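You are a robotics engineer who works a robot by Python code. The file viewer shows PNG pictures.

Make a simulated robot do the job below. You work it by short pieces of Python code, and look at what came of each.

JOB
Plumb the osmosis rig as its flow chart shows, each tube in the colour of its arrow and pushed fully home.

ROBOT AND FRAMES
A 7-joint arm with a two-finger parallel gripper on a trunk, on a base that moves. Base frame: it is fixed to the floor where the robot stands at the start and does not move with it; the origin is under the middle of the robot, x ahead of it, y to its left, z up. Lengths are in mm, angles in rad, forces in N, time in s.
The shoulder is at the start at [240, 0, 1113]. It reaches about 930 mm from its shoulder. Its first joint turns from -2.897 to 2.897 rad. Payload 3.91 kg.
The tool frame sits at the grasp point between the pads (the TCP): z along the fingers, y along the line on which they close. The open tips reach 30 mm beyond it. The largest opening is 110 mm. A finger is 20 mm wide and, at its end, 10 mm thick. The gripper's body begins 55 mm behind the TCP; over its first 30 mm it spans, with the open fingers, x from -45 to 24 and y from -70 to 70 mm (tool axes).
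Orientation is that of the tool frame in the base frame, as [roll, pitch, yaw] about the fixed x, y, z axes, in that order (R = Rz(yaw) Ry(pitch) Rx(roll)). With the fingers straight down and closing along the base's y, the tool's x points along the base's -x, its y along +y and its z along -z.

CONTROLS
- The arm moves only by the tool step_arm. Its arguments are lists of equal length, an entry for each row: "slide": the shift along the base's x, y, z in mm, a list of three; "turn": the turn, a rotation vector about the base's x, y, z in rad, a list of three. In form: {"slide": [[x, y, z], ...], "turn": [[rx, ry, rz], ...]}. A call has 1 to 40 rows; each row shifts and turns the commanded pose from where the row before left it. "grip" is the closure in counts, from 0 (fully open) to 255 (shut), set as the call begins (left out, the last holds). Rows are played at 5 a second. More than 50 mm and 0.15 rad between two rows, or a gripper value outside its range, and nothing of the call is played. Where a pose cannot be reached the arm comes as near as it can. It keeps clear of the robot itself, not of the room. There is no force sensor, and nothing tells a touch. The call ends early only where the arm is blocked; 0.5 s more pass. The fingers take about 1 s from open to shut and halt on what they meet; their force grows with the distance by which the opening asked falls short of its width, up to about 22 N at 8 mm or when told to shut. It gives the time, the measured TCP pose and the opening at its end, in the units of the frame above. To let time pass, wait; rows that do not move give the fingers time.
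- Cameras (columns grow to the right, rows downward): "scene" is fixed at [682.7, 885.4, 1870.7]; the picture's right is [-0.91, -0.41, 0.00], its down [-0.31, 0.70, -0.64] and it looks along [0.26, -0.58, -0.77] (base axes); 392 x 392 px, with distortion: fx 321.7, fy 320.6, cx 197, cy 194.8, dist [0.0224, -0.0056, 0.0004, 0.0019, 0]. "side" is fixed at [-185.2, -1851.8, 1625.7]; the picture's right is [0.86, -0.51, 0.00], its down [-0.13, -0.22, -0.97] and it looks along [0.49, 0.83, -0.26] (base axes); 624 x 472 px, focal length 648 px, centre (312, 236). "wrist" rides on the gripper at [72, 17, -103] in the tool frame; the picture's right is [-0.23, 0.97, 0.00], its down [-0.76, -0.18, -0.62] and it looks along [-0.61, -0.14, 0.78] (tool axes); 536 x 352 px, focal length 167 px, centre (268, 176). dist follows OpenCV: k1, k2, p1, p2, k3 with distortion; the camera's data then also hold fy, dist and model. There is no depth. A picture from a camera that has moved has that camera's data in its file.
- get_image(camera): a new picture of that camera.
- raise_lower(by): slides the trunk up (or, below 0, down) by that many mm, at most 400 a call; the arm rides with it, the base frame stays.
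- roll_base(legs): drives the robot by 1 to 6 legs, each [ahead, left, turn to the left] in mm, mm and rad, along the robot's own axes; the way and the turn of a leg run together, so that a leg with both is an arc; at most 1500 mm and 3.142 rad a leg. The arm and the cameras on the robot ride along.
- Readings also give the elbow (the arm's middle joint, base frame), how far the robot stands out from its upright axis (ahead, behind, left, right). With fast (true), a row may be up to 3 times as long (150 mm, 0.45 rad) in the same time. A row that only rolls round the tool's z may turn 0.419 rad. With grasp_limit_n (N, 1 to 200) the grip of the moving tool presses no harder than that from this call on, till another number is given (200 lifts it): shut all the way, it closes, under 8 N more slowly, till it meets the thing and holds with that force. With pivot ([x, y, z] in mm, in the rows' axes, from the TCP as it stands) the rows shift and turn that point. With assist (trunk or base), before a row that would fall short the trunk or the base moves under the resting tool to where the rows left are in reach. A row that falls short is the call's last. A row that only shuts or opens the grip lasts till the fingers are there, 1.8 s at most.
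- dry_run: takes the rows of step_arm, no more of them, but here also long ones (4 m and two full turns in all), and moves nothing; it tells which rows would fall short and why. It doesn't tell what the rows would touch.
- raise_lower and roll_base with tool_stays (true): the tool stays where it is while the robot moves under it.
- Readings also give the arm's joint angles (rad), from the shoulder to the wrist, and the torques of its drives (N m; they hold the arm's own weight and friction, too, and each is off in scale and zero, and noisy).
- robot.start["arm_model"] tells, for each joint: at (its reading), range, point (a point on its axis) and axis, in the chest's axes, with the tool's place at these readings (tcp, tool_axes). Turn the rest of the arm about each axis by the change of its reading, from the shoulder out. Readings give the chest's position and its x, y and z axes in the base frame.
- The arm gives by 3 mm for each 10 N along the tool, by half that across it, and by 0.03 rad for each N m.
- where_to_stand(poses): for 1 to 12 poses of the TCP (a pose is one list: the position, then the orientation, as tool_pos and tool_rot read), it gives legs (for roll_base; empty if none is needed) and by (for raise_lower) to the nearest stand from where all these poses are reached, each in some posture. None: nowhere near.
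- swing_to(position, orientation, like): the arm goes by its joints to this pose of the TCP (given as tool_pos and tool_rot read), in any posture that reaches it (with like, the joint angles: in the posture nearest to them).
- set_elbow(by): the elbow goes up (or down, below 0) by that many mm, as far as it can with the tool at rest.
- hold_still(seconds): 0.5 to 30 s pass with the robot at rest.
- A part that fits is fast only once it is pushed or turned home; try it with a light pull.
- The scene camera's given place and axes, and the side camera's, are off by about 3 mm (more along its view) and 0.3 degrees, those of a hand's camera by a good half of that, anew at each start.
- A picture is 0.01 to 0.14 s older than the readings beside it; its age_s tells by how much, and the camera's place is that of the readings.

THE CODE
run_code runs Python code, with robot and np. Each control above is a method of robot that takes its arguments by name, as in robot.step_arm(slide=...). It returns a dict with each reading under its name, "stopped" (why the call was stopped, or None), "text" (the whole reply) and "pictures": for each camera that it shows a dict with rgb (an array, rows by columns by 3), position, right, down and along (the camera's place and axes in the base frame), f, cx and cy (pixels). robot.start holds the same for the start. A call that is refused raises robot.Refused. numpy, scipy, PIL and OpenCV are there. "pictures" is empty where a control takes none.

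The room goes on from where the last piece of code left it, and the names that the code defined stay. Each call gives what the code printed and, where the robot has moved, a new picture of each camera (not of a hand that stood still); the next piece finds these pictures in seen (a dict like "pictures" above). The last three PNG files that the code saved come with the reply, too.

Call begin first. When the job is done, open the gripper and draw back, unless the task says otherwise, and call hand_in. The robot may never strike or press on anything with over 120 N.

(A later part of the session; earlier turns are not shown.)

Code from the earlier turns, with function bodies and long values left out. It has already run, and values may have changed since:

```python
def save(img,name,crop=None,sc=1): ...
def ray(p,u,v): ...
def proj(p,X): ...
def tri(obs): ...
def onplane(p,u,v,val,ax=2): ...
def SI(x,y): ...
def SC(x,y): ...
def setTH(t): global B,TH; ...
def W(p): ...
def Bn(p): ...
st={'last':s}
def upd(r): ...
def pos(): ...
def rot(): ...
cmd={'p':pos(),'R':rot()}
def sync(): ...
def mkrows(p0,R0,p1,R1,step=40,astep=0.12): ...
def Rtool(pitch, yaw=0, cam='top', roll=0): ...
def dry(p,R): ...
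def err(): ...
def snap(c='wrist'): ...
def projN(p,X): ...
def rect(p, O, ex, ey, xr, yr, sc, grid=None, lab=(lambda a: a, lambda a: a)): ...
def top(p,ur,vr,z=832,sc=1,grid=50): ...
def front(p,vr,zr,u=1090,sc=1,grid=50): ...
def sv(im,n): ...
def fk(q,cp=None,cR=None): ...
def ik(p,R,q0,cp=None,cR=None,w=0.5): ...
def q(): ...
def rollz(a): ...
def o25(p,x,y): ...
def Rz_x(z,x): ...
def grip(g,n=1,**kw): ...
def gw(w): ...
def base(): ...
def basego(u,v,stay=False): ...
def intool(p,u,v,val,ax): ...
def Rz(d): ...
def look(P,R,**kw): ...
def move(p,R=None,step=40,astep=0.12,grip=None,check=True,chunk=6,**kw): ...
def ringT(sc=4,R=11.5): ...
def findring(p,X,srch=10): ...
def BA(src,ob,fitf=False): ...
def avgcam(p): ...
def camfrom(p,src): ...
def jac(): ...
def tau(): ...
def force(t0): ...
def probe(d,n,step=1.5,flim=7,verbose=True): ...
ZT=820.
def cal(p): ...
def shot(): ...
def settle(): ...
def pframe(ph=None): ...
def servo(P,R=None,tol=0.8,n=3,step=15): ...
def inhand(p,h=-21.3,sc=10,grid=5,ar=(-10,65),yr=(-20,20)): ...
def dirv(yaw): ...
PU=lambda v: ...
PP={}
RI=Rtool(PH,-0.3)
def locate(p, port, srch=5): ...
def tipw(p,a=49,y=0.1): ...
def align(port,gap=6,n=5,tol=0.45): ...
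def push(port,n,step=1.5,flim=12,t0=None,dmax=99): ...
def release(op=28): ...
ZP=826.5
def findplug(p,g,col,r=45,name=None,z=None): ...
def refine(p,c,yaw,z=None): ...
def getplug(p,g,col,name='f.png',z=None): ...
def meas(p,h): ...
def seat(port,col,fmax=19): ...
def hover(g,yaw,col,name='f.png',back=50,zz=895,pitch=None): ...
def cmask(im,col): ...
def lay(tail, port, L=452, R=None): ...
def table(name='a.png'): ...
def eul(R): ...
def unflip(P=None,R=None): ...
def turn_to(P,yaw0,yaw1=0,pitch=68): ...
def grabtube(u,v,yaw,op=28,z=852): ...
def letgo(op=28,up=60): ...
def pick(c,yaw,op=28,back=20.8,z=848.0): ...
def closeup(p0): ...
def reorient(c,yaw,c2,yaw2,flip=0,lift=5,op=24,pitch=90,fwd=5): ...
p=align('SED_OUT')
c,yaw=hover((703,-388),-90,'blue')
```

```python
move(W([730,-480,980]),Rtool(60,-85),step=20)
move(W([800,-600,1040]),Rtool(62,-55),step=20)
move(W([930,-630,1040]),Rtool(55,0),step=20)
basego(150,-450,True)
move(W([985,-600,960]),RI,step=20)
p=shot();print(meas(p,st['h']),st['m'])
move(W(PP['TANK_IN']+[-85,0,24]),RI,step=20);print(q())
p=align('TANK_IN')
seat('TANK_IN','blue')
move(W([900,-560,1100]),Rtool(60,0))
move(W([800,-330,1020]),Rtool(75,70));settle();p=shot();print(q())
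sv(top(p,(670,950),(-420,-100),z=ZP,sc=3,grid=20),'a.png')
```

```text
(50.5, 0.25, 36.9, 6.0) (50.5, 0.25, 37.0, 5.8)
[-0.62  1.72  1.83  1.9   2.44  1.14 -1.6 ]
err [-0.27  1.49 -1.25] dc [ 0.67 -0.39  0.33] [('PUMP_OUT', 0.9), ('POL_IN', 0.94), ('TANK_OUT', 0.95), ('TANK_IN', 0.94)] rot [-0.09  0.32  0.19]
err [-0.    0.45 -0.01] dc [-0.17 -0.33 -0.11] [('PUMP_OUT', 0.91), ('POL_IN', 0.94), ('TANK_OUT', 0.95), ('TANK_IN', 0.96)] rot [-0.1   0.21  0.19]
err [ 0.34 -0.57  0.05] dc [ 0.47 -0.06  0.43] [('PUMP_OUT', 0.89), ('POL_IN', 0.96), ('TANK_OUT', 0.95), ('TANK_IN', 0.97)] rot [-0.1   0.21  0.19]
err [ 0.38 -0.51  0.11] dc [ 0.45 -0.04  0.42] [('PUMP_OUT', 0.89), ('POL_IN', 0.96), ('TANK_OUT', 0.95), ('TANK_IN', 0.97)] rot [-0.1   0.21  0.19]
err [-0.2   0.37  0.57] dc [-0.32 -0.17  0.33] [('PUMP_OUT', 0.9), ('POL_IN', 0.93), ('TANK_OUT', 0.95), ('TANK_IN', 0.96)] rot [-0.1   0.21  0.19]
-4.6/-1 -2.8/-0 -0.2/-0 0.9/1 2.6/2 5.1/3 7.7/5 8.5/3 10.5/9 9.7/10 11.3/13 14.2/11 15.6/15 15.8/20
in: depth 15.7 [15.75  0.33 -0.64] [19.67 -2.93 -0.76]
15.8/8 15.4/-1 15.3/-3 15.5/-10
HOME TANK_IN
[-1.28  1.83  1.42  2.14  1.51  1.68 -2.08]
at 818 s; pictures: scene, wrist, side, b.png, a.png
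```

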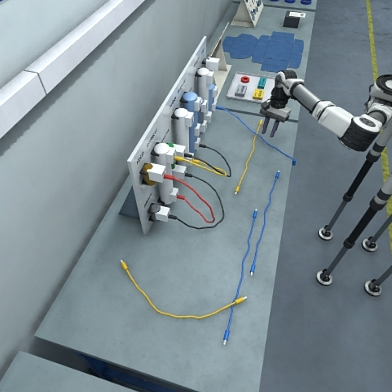

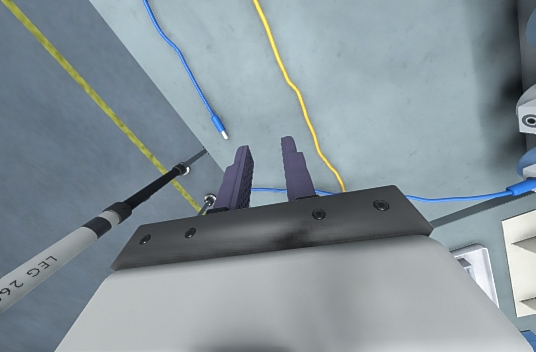

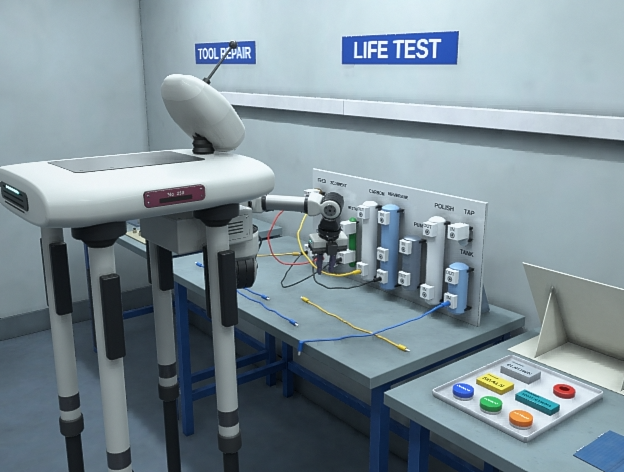

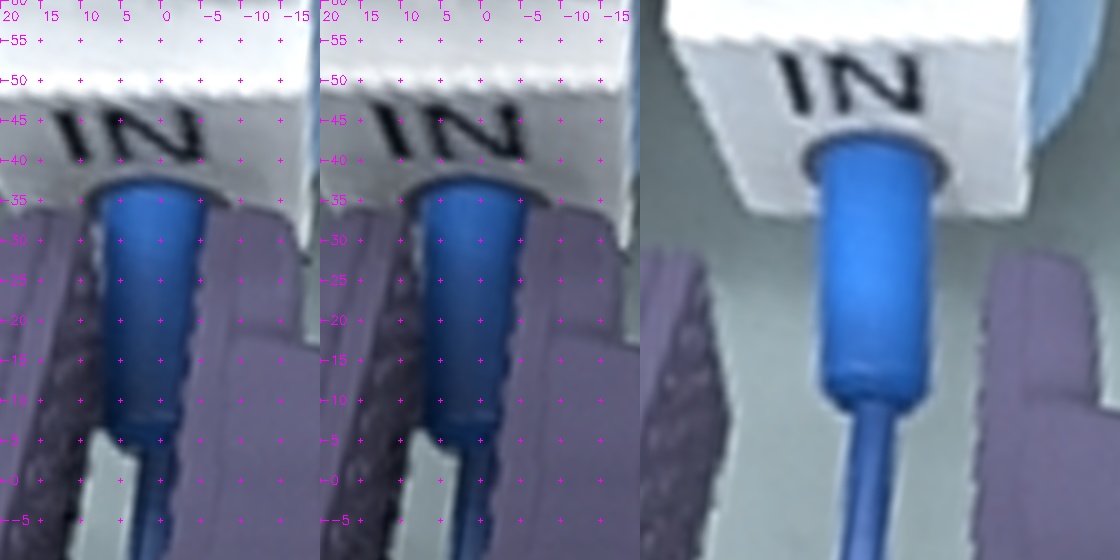

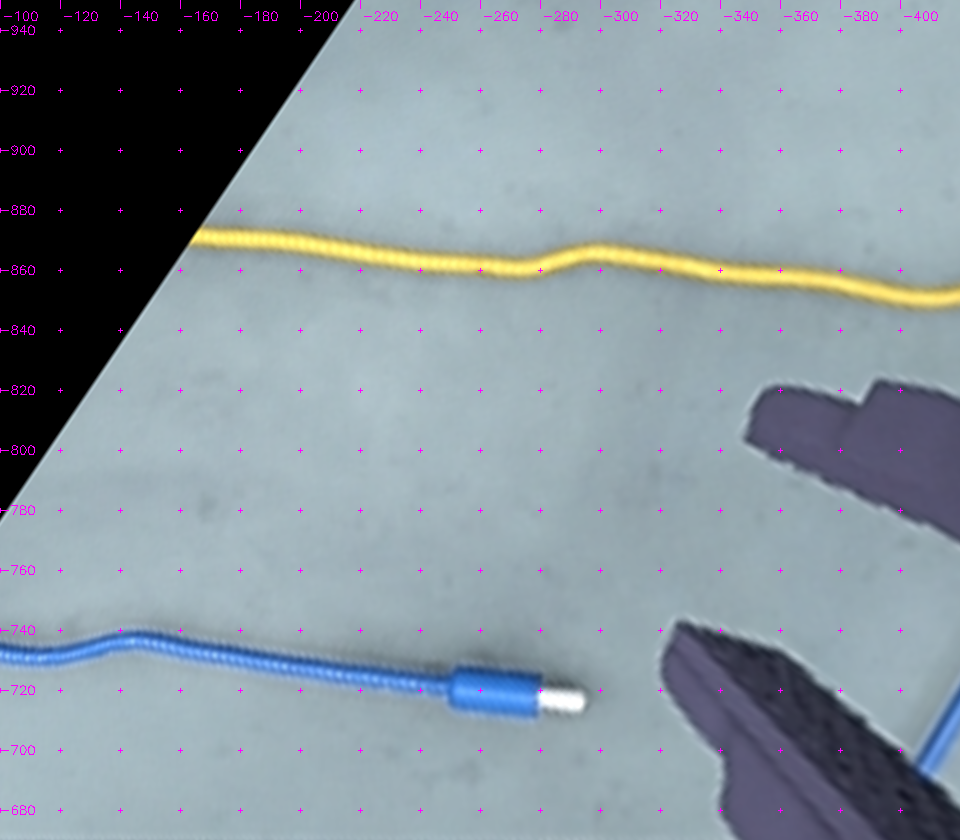

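```python
basego(60,-420,True)
move(W([760,-420,960]),Rtool(85,-25));settle();p=shot();print(q())
sv(top(p,(600,900),(-560,-280),z=823,sc=3,grid=20),'a.png')
save(snap('side'),'b.png',(260,270,460,400),5)
```

```text
[-1.03  1.66  1.49  2.01  1.5   1.54 -0.54]
at 825 s; pictures: scene, wrist, side, a.png, b.png
```

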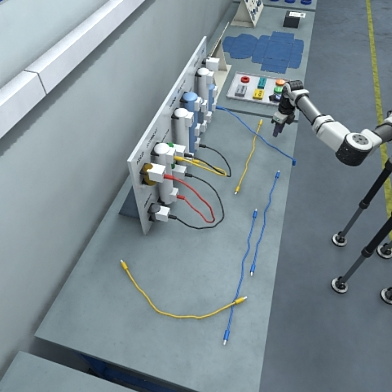

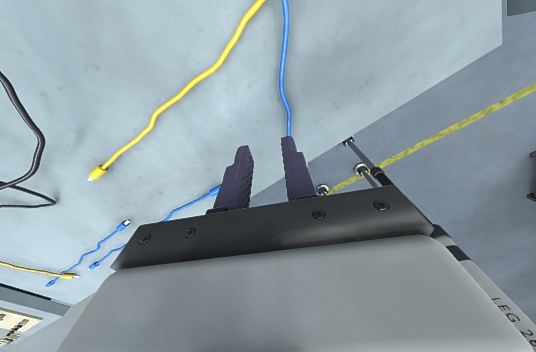

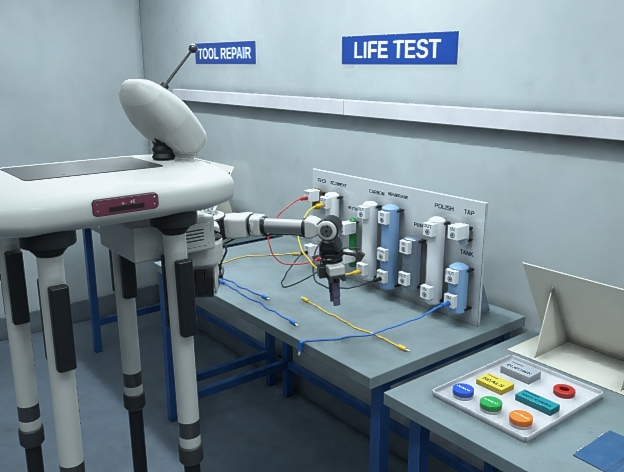

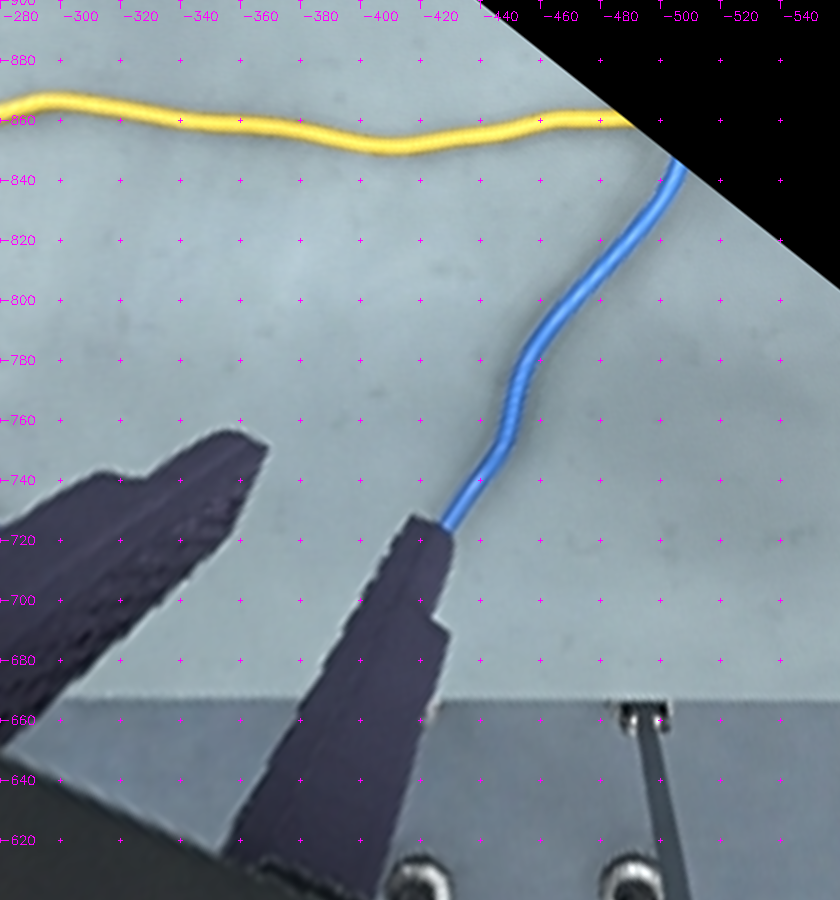

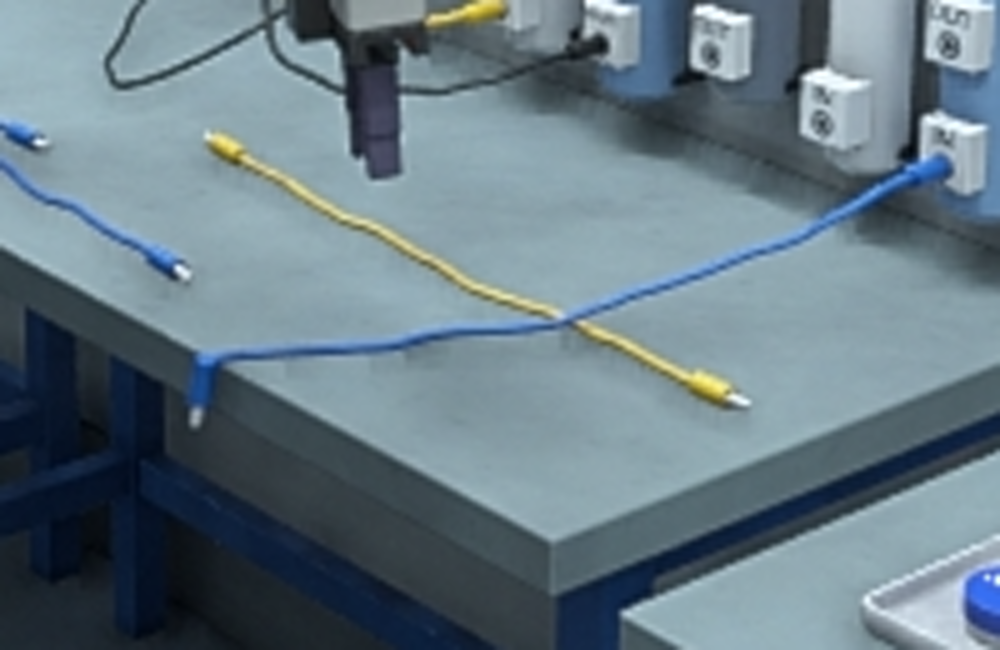

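```python
grabtube(712,-421,-36,op=30)
move(cmd['p']+[0,0,70],step=15)
move(W([815,-305,922]),Rtool(90,-58),step=15)
move(W([815,-305,892]),step=10)
move(W([822,-338,854]),Rtool(90,-62),step=8)
move(W([815,-322,853]),step=8)
letgo(26)
move(W([800,-320,930]),Rtool(70,95));settle();p=shot();print(q())
sv(top(p,(690,900),(-380,-160),z=ZP,sc=4,grid=20),'a.png')
```

```text
w 5.4
[-0.96  1.69  1.65  1.8   1.68  1.75 -2.47]
at 850 s; pictures: scene, wrist, side, a.png
```

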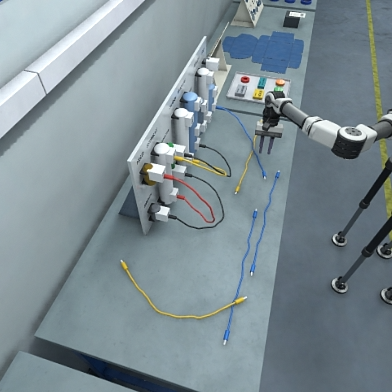

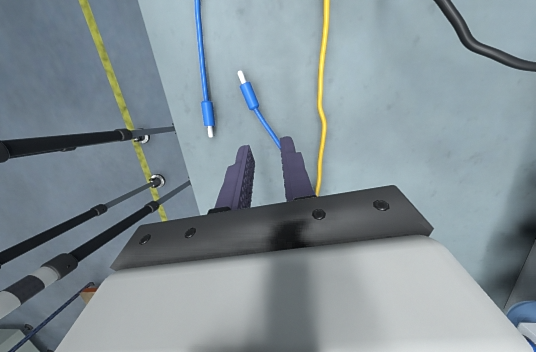

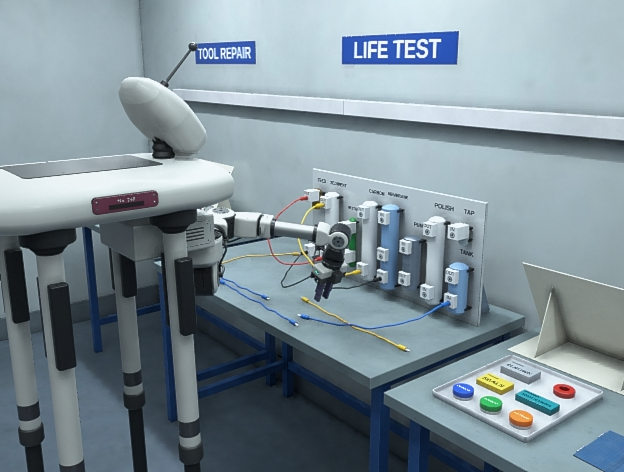

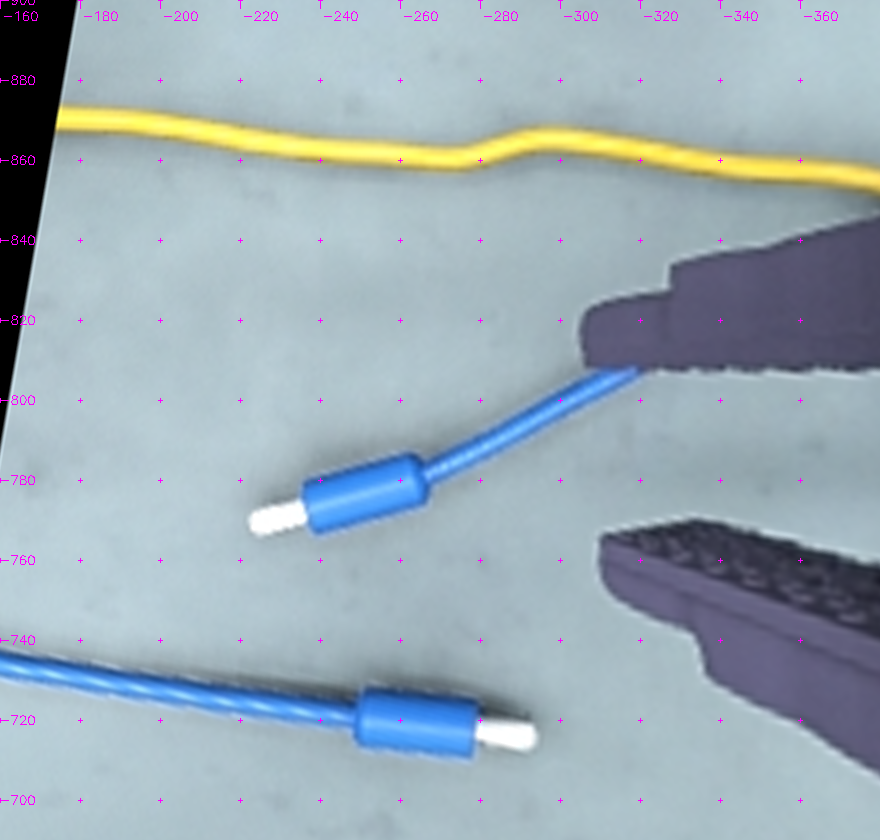

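```python
c,yaw=getplug(p,(777,-251),'blue')
pk=pick(c,yaw);print(q())
move(W([810,-300,960]),Rtool(55,80),step=20)
move(W([860,-300,1020]),Rtool(50,20),step=20)
move(W([930,-295,1020]),RI,step=20)
basego(150,-380,True)
p=shot();print(meas(p,st['h']),st['m'])
move(W(PP['PURE']+[-85,0,24]),RI,step=20);print(q())
p=align('PURE')
save(snap('side'),'b.png',(240,150,500,360),4)
```

```text
plug [ 776.92 -252.06] yaw 105.7 area 487
refined [ 776.76 -250.7   105.99] score 461
refined [ 776.63 -250.04  105.57] score 505
width 12.7 z 847.3561559021367 847.35482993897
h -20.86 [(50.0, -0.3, 36.7, 5.5), (50.4, 1.0, 37.0, 5.9), (50.4, 1.0, 37.0, 5.9)]
[-0.71  1.84  2.09  1.68  1.68  1.84 -2.72]
(50.5, 0.8, 36.8, 6.3) (50.4, 1.0, 37.0, 5.9)
[-1.17  1.75  1.63  1.93  2.15  0.88 -1.04]
err [-0.37  0.92  1.41] dc [0.51 0.11 0.18] [('PURE', 0.96), ('PUMP_IN', 0.96), ('PUMP_OUT', 0.91)] rot [ 0.21  0.27 -0.03]
err [ 0.28 -1.35 -0.03] dc [0.66 0.21 0.14] [('PURE', 0.97), ('PUMP_IN', 0.96), ('PUMP_OUT', 0.9)] rot [0.21 0.15 0.09]
err [-0.3   0.45  0.04] dc [0.24 0.36 0.02] [('PURE', 0.96), ('PUMP_IN', 0.96), ('PUMP_OUT', 0.89)] rot [ 0.21  0.15 -0.03]
err [-0.05 -0.71  0.13] dc [ 0.71 -0.27  0.26] [('PURE', 0.97), ('PUMP_IN', 0.95), ('PUMP_OUT', 0.91)] rot [ 0.21  0.15 -0.03]
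err [-0.02 -0.65  0.18] dc [ 0.67 -0.33  0.26] [('PURE', 0.96), ('PUMP_IN', 0.95), ('PUMP_OUT', 0.91)] rot [ 0.21  0.15 -0.03]
at 870 s; pictures: scene, wrist, side, f.png, a.png, b.png
```

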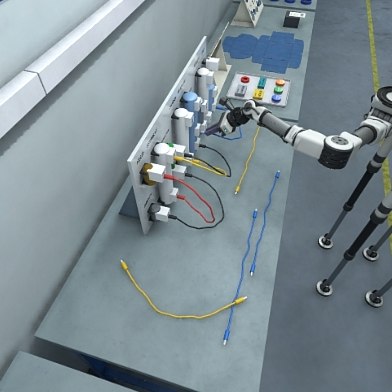

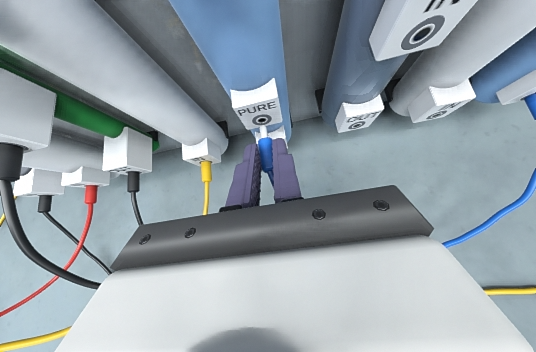

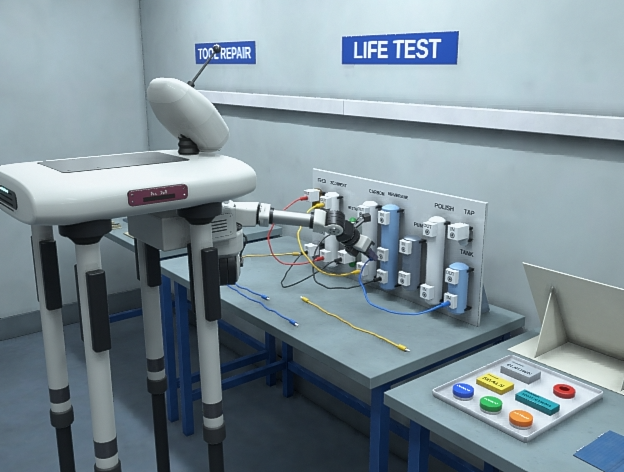

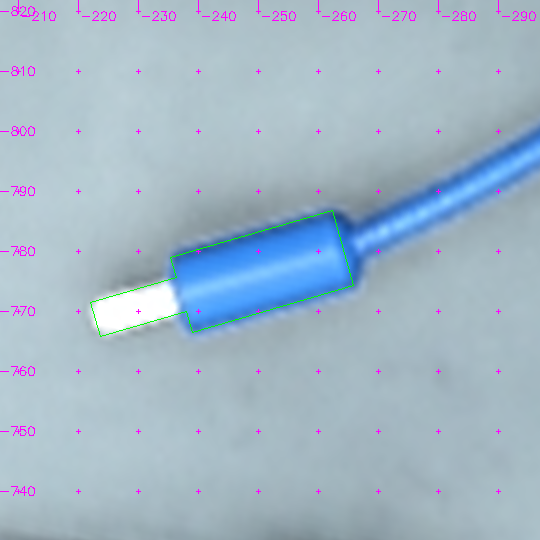

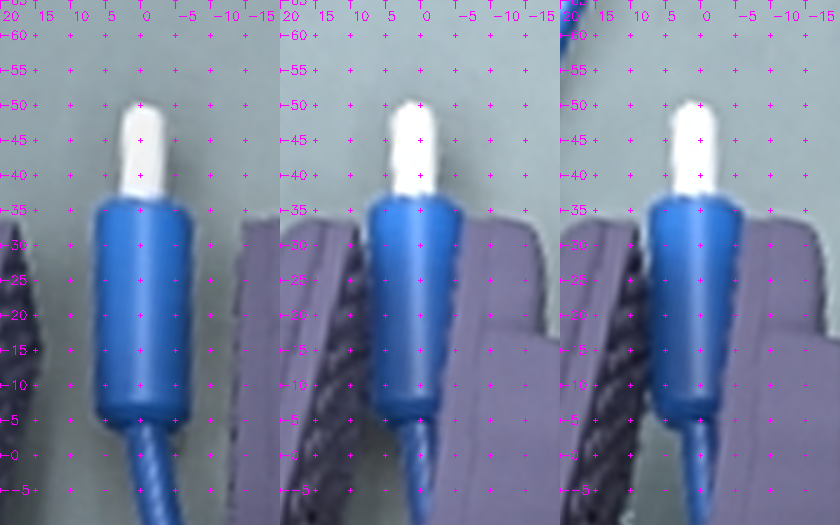

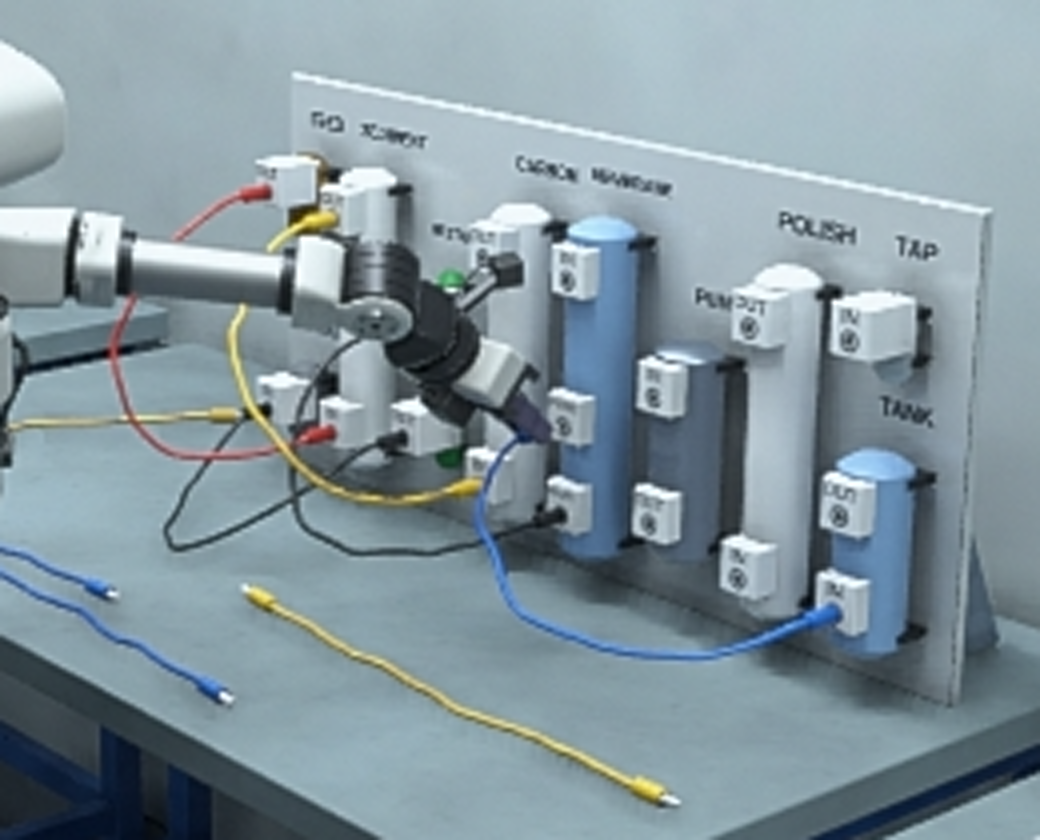

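```python
if seat('PURE','blue'):
    move(W([850,-300,1150]),Rtool(60,0))
    basego(70,-200)
    move(W([740,-220,1050]),Rtool(65,-90))
    c,yaw=hover((719,-263),-95,'blue');print(q())
    pk=pick(c,yaw)
```

```text
-3.6/1 -2.4/0 0.6/-0 1.4/0 3.0/0 4.7/2 6.1/3 8.3/5 9.4/6 9.6/8 12.2/11 14.6/10 15.8/13 16.2/16 16.3/21
in: depth 16.2 [16.29 -0.02  0.28] [20.68 -0.7   0.38]
15.4/7 16.2/4 16.0/-0 16.1/-5 16.2/-9
HOME PURE
elbow raised [420.1, 191.3, 1078.7] [-1.3   1.48  1.71  1.99  0.99  1.08  1.18]
plug [ 719.92 -266.29] yaw -96.5 area 505
refined [ 719.57 -267.05  -95.88] score 451
[-1.3   1.48  1.71  1.99  0.99  1.08  1.18]
refined [ 719.8  -267.56  -95.85] score 489
width 12.3 z 848.4090070914523 848.409569458259
h -21.91 [(50.2, 0.2, 37.0, 5.9), (50.6, 0.3, 37.1, 5.9), (50.6, 0.25, 37.1, 6.0)]
at 902 s; pictures: scene, wrist, side, b.png, f.png, a.png
```

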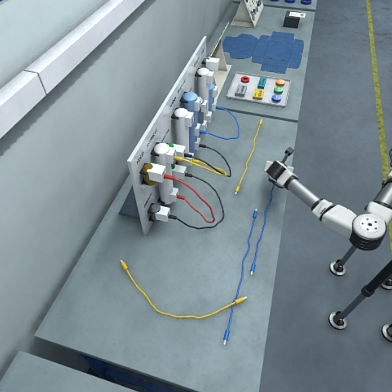

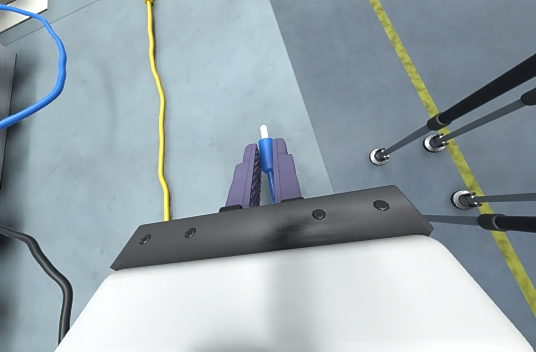

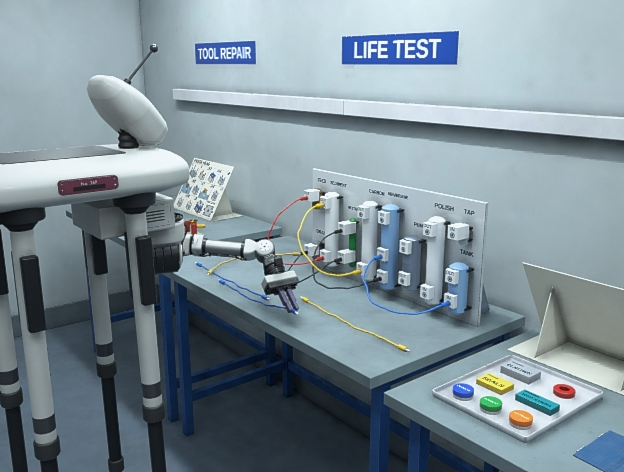

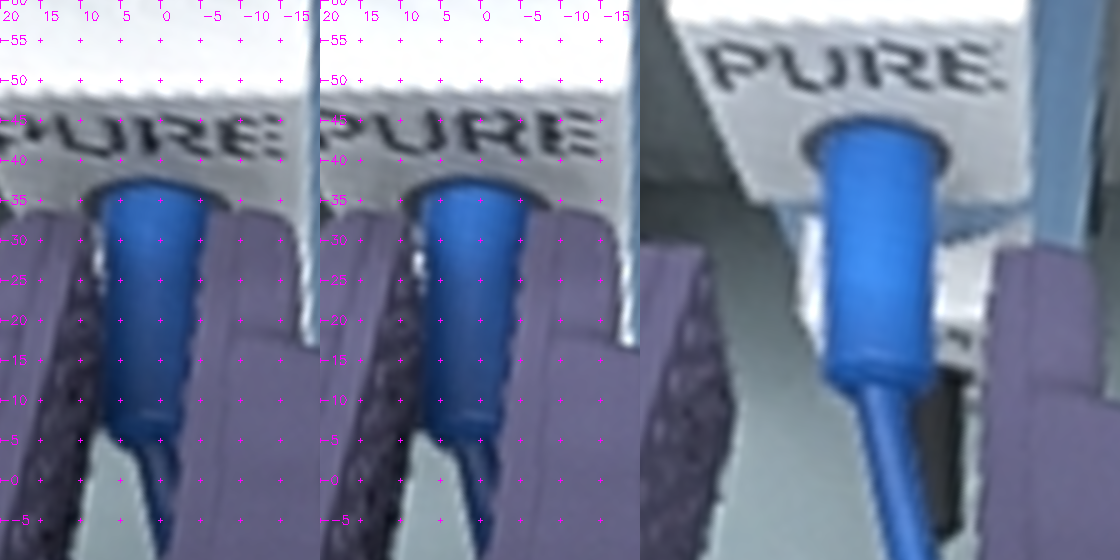

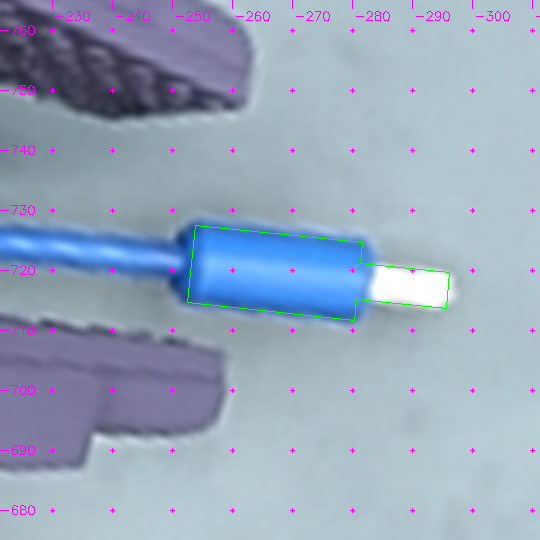

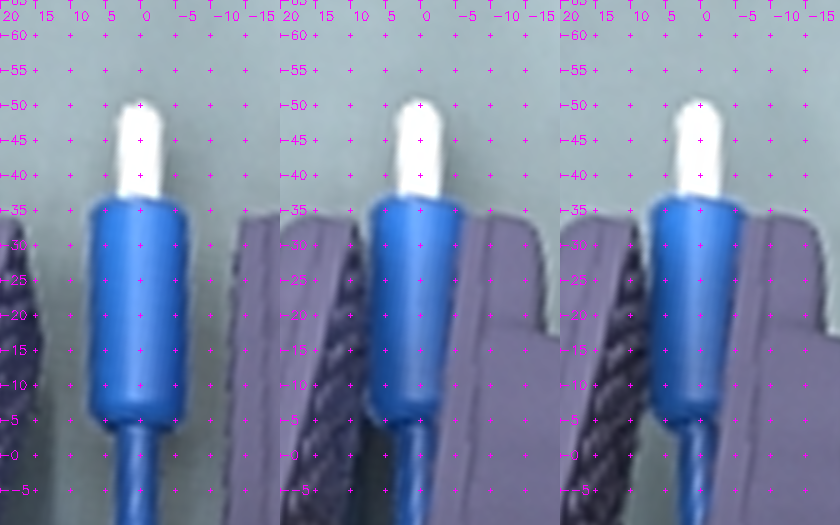

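```python
move(W([790,-290,970]),Rtool(60,-80),step=20)
move(W([890,-370,1010]),Rtool(62,-60),step=20)
basego(140,-350,True)
move(W([970,-460,1000]),Rtool(55,-35),step=20)
move(W([995,-485,975]),RI,step=20)
p=shot();print(meas(p,st['h']),st['m'])
move(W(PP['POL_IN']+[-85,0,24]),RI,step=15);print(q())
p=align('POL_IN',n=4,tol=0.55)
if seat('POL_IN','blue'):
    move(W([900,-480,1100]),Rtool(60,0))
    move(W([780,-280,1020]),Rtool(75,80));settle();p=shot();print(q())
    sv(top(p,(650,950),(-380,-20),z=ZP,sc=3,grid=20),'a.png')
```

```text
(50.1, 0.15, 36.9, 6.0) (50.6, 0.25, 37.1, 6.0)
[-0.59  1.74  1.85  1.87  2.43  1.11 -1.61]
err [ 1.59  0.2  -0.15] dc [ 0.38 -0.48  0.14] [('PUMP_OUT', 0.95), ('POL_IN', 0.97)] rot [-0.06 -0.13 -0.06]
-5.3/-0 -3.7/-2 -1.2/-1 0.8/-1 2.4/-0 5.2/0 5.6/2 8.0/1 8.5/2 9.8/5 10.8/9 11.9/11 15.9/9 16.3/13 15.6/18 15.9/22
in: depth 15.8 [15.94  0.4  -1.68] [22.16 -2.   -0.4 ]
16.3/11 16.8/5 15.9/-1 16.6/-2 16.0/-7
HOME POL_IN
[-1.16  1.86  1.42  2.16  1.42  1.72 -2.4 ]
at 936 s; pictures: scene, wrist, side, b.png, a.png
```

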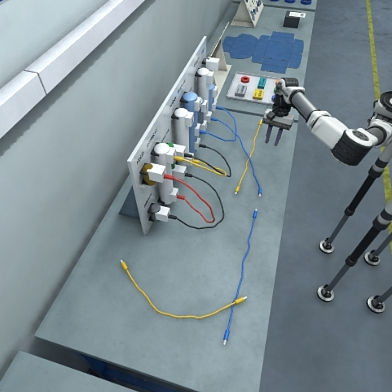

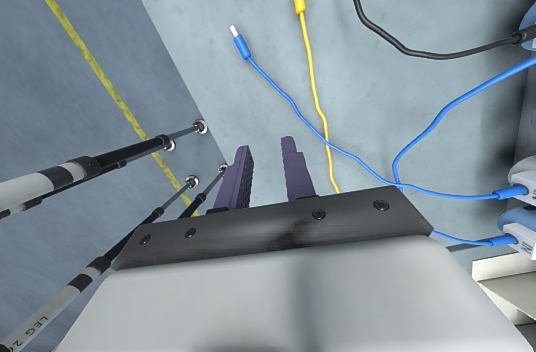

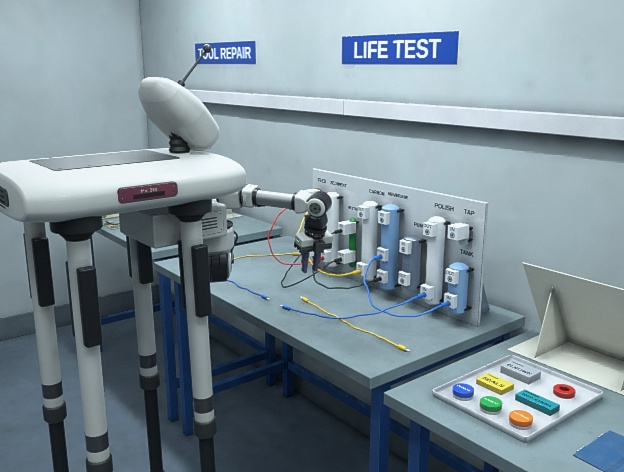

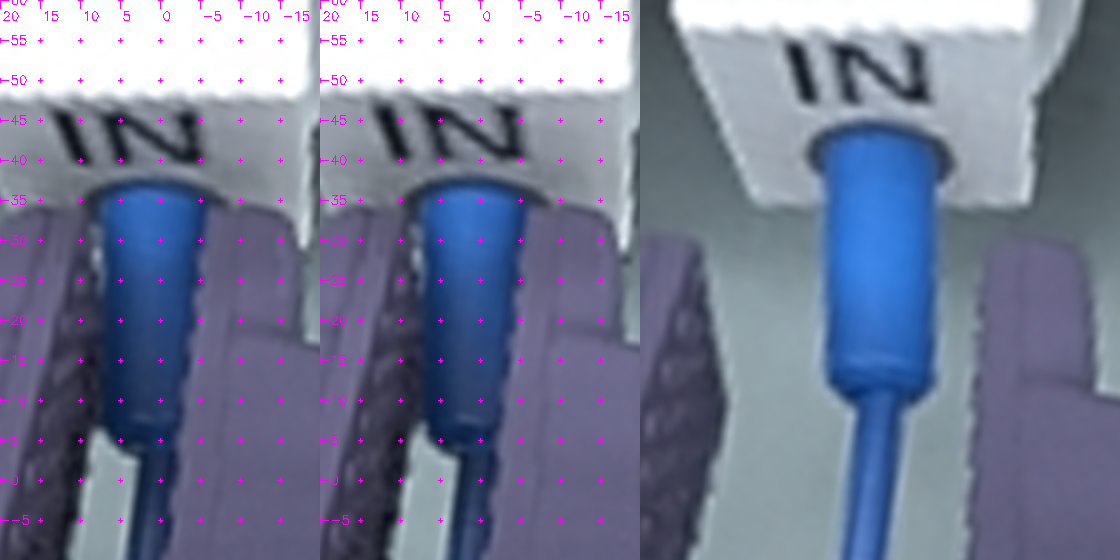

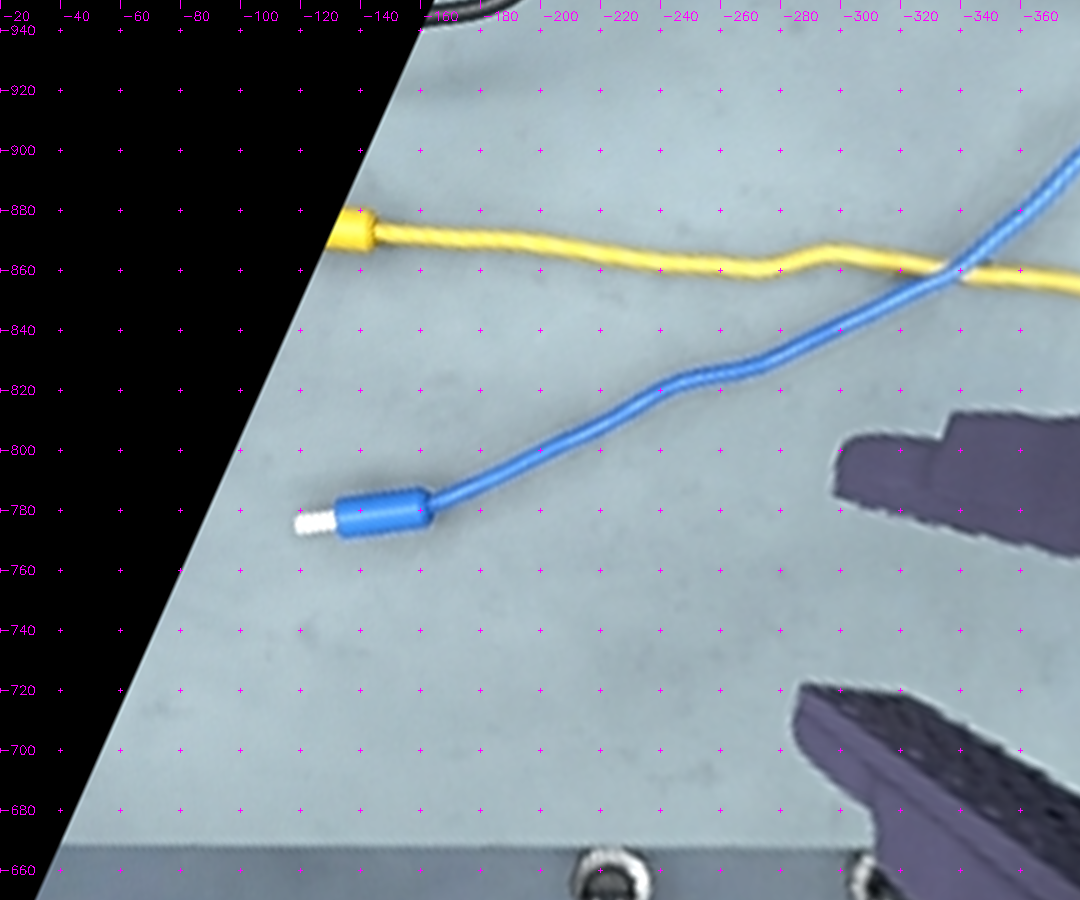

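```python
basego(90,-330,True)
c,yaw=hover((779,-147),97,'blue',pitch=50)
pk=pick(c,yaw);print(q())
move(W([770,-260,970]),Rtool(55,85),step=20)
move(W([760,-400,1030]),Rtool(55,30),step=20)
move(W([790,-560,1030]),Rtool(45,0),step=20)
basego(140,-450,True)
move(W([930,-595,1015]),RI,step=20)
p=shot();print(meas(p,st['h']),st['m'])
move(W(PP['TANK_OUT']+[-85,0,24]),RI,step=20);print(q())
p=align('TANK_OUT',n=4,tol=0.55)
save(snap('side'),'b.png',(240,150,500,360),4)
```

```text
plug [ 779.08 -147.62] yaw 97.7 area 498
refined [ 778.91 -146.44   97.68] score 445
refined [ 779.97 -145.54   97.69] score 493
width 12.5 z 847.5437650261925 847.6395365434009
h -21.09 [(50.5, 0.85, 37.0, 6.2), (50.4, 0.5, 36.9, 5.9), (50.4, 0.5, 36.9, 6.1)]
[-0.84  1.83  2.03  1.88  1.83  1.84 -2.69]
(50.4, 0.55, 36.8, 6.2) (50.4, 0.5, 36.9, 6.1)
[-0.64  1.76  1.66  1.85  2.29  1.19 -1.43]
err [-1.02  2.7   0.42] dc [0.18 0.02 0.11] [('TANK_OUT', 0.94)] rot [-0.1  -0.08  0.24]
err [-0.34  0.1  -0.49] dc [0.3  0.06 0.19] [('TANK_OUT', 0.95)] rot [-0.24 -0.19  0.3 ]
at 963 s; pictures: scene, wrist, side, f.png, a.png, b.png
```

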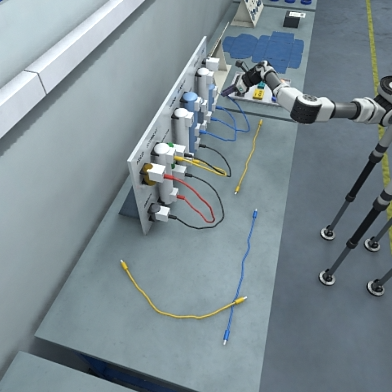

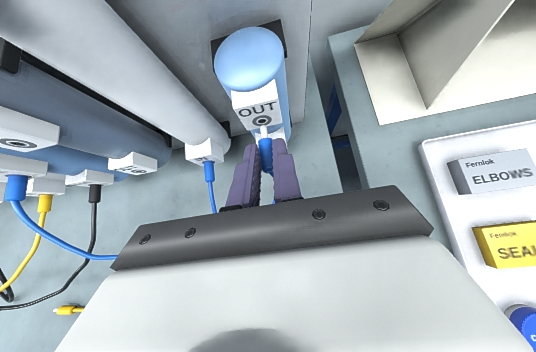

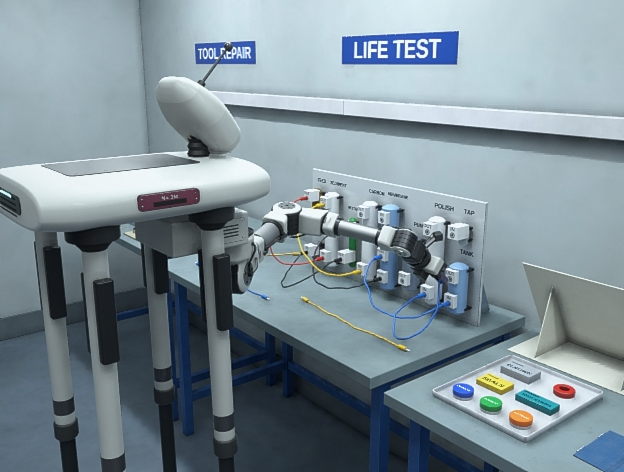

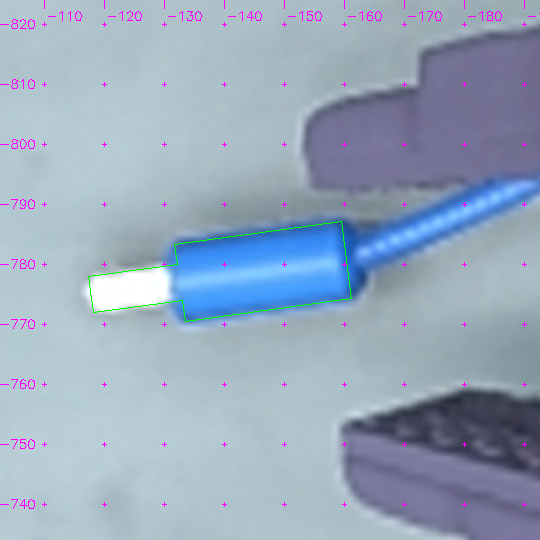

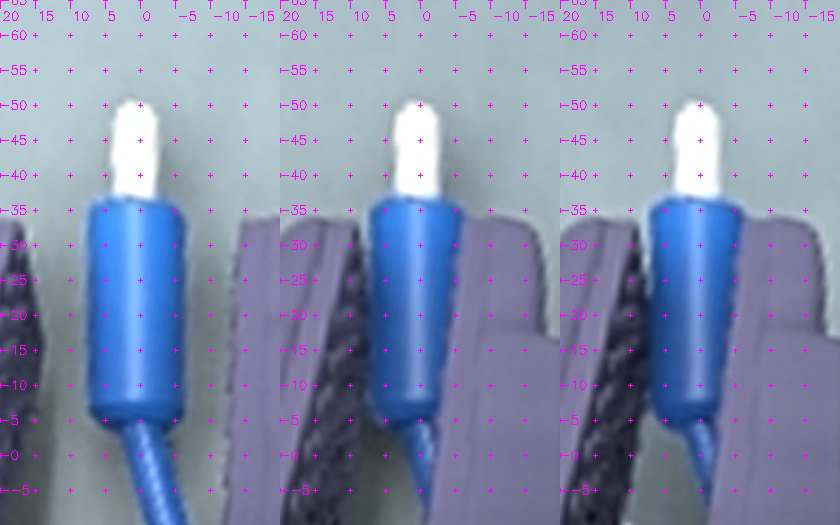

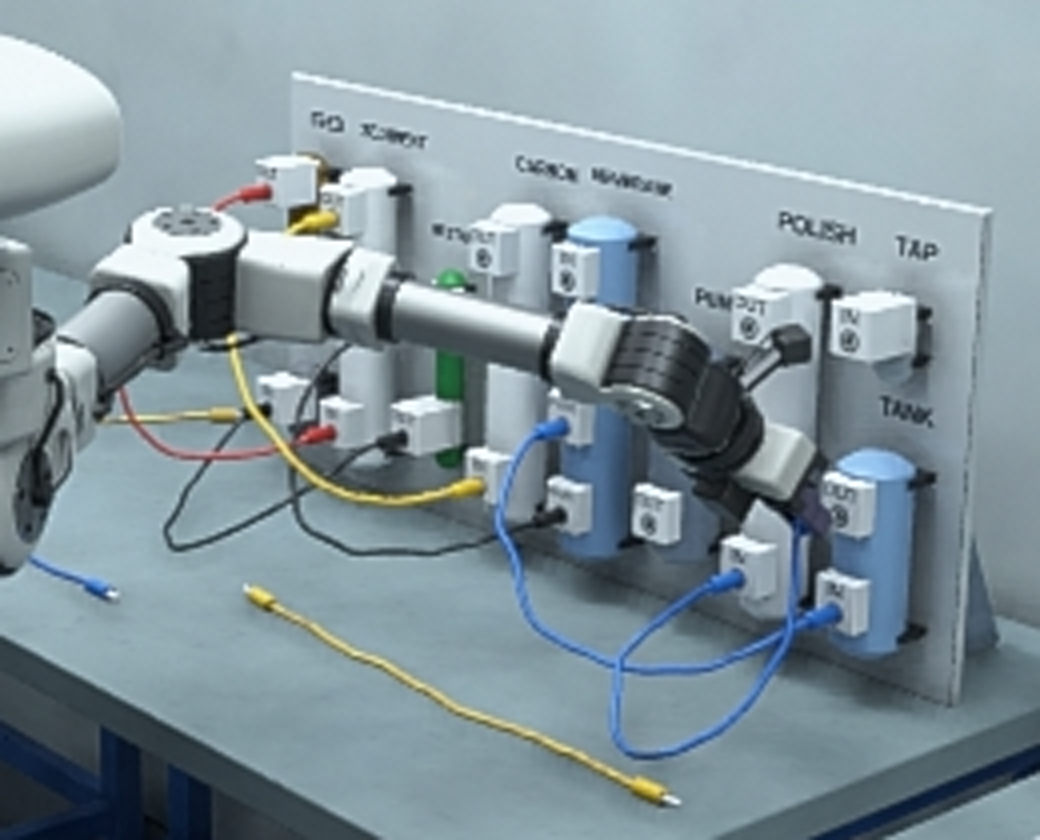

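```python
if seat('TANK_OUT','blue'):
    move(W([850,-580,1130]),Rtool(62,0))
    move(W([830,-560,1030]),Rtool(65,-90))
    c,yaw=hover((853,-618),-90,'yellow');print(q())
    sv(top(st['p'],(780,1000),(-680,-480),z=ZP,sc=3,grid=20),'a.png')
```

```text
-3.1/2 -1.6/2 0.2/2 0.8/2 2.9/2 4.6/4 5.7/6 8.2/6 9.9/8 10.5/11 12.2/13 13.4/11 15.0/10 15.3/18 15.1/21
in: depth 15.2 [15.07  0.42 -0.17] [21.26 -3.14  1.86]
14.8/13 15.1/7 15.2/3 15.2/2 14.6/-4 14.6/-8
HOME TANK_OUT
elbow raised [620.2, -86.4, 1080.2] [-0.99  1.5   1.7   1.88  1.08  0.91  0.92]
plug [ 851.15 -619.1 ] yaw -92.0 area 484
refined [ 851.01 -620.17  -91.5 ] score 471
[-0.99  1.5   1.7   1.88  1.08  0.91  0.92]
at 986 s; pictures: scene, wrist, side, b.png, f.png, a.png
```

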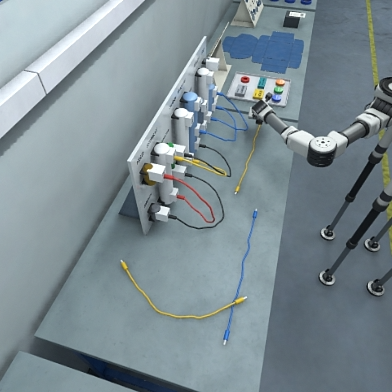

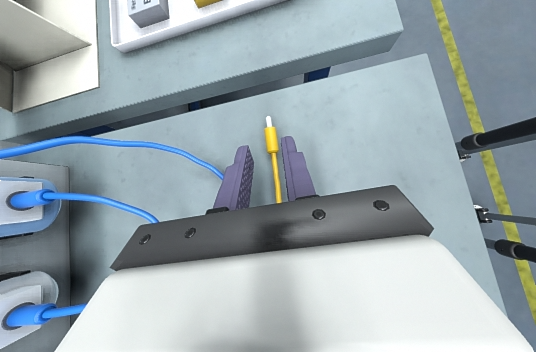

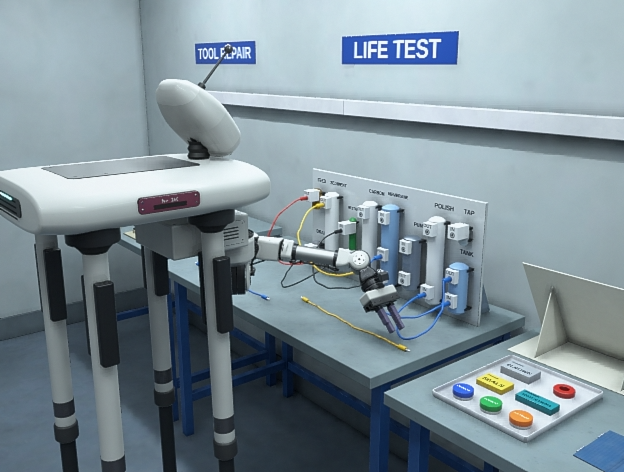

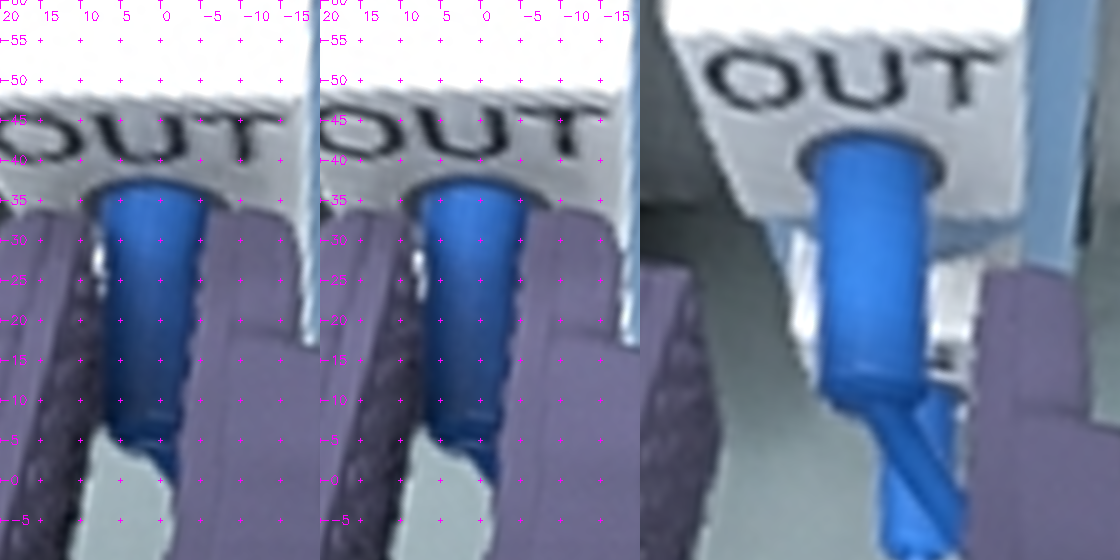

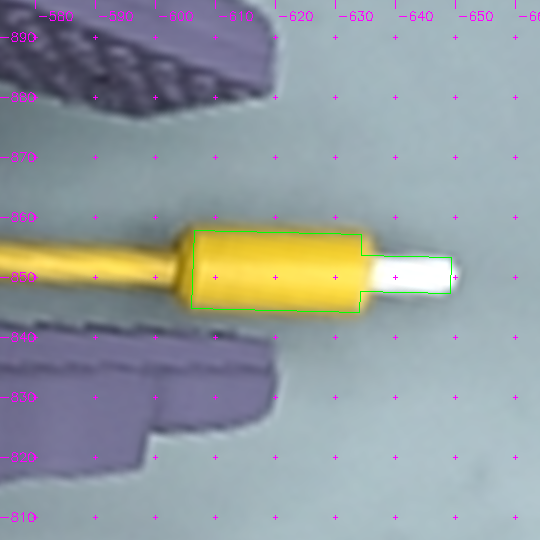

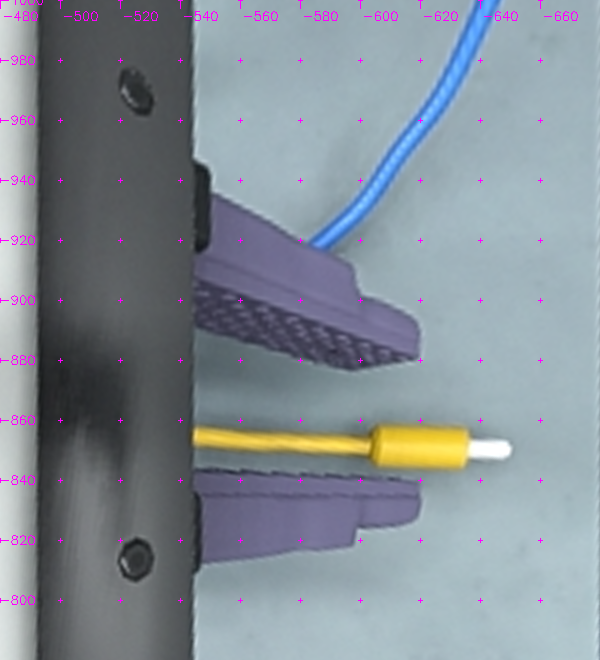

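```python
pk=pick(c,yaw)
move(W([830,-560,1000]),Rtool(60,-85),step=20)
move(W([840,-470,1080]),Rtool(62,-50),step=20)
move(W([930,-400,1040]),Rtool(55,-10),step=20)
move(W([990,-390,990]),RI,step=20)
p=shot();print(meas(p,st['h']),st['m'])
move(W(PP['PUMP_OUT']+[-85,0,24]),RI,step=15);print(q())
p=align('PUMP_OUT',n=4,tol=0.55)
save(snap('side'),'b.png',(240,150,500,360),4)
```

```text
refined [ 850.97 -619.01  -92.04] score 469
width 12.3 z 848.7406159645359 848.7430413008941
h -22.24 [(50.9, -0.3, 37.2, 5.5), (51.1, 0.3, 37.2, 5.9), (51.7, 0.3, 37.2, 5.9)]
(51.1, 0.4, 37.1, 6.3) (51.7, 0.3, 37.2, 5.9)
[-1.06  1.65  1.74  1.89  2.35  0.88 -1.18]
err [-1.38  2.25 -0.32] dc [ 0.63 -0.06  0.36] [('PUMP_OUT', 0.9)] rot [ 0.02 -0.02 -0.08]
err [-0.58  1.06 -0.95] dc [-0.06 -0.85 -0.15] [('PUMP_OUT', 0.92)] rot [ 0.1  -0.02  0.01]
err [-0.56  0.05  0.59] dc [-0.28  0.09 -0.16] [('PUMP_OUT', 0.96)] rot [ 0.1  -0.02  0.01]
err [-0.67  0.   -0.22] dc [-0.13 -0.06 -0.09] [('PUMP_OUT', 0.94)] rot [ 0.1  -0.02  0.01]
at 1005 s; pictures: scene, wrist, side, a.png, b.png
```

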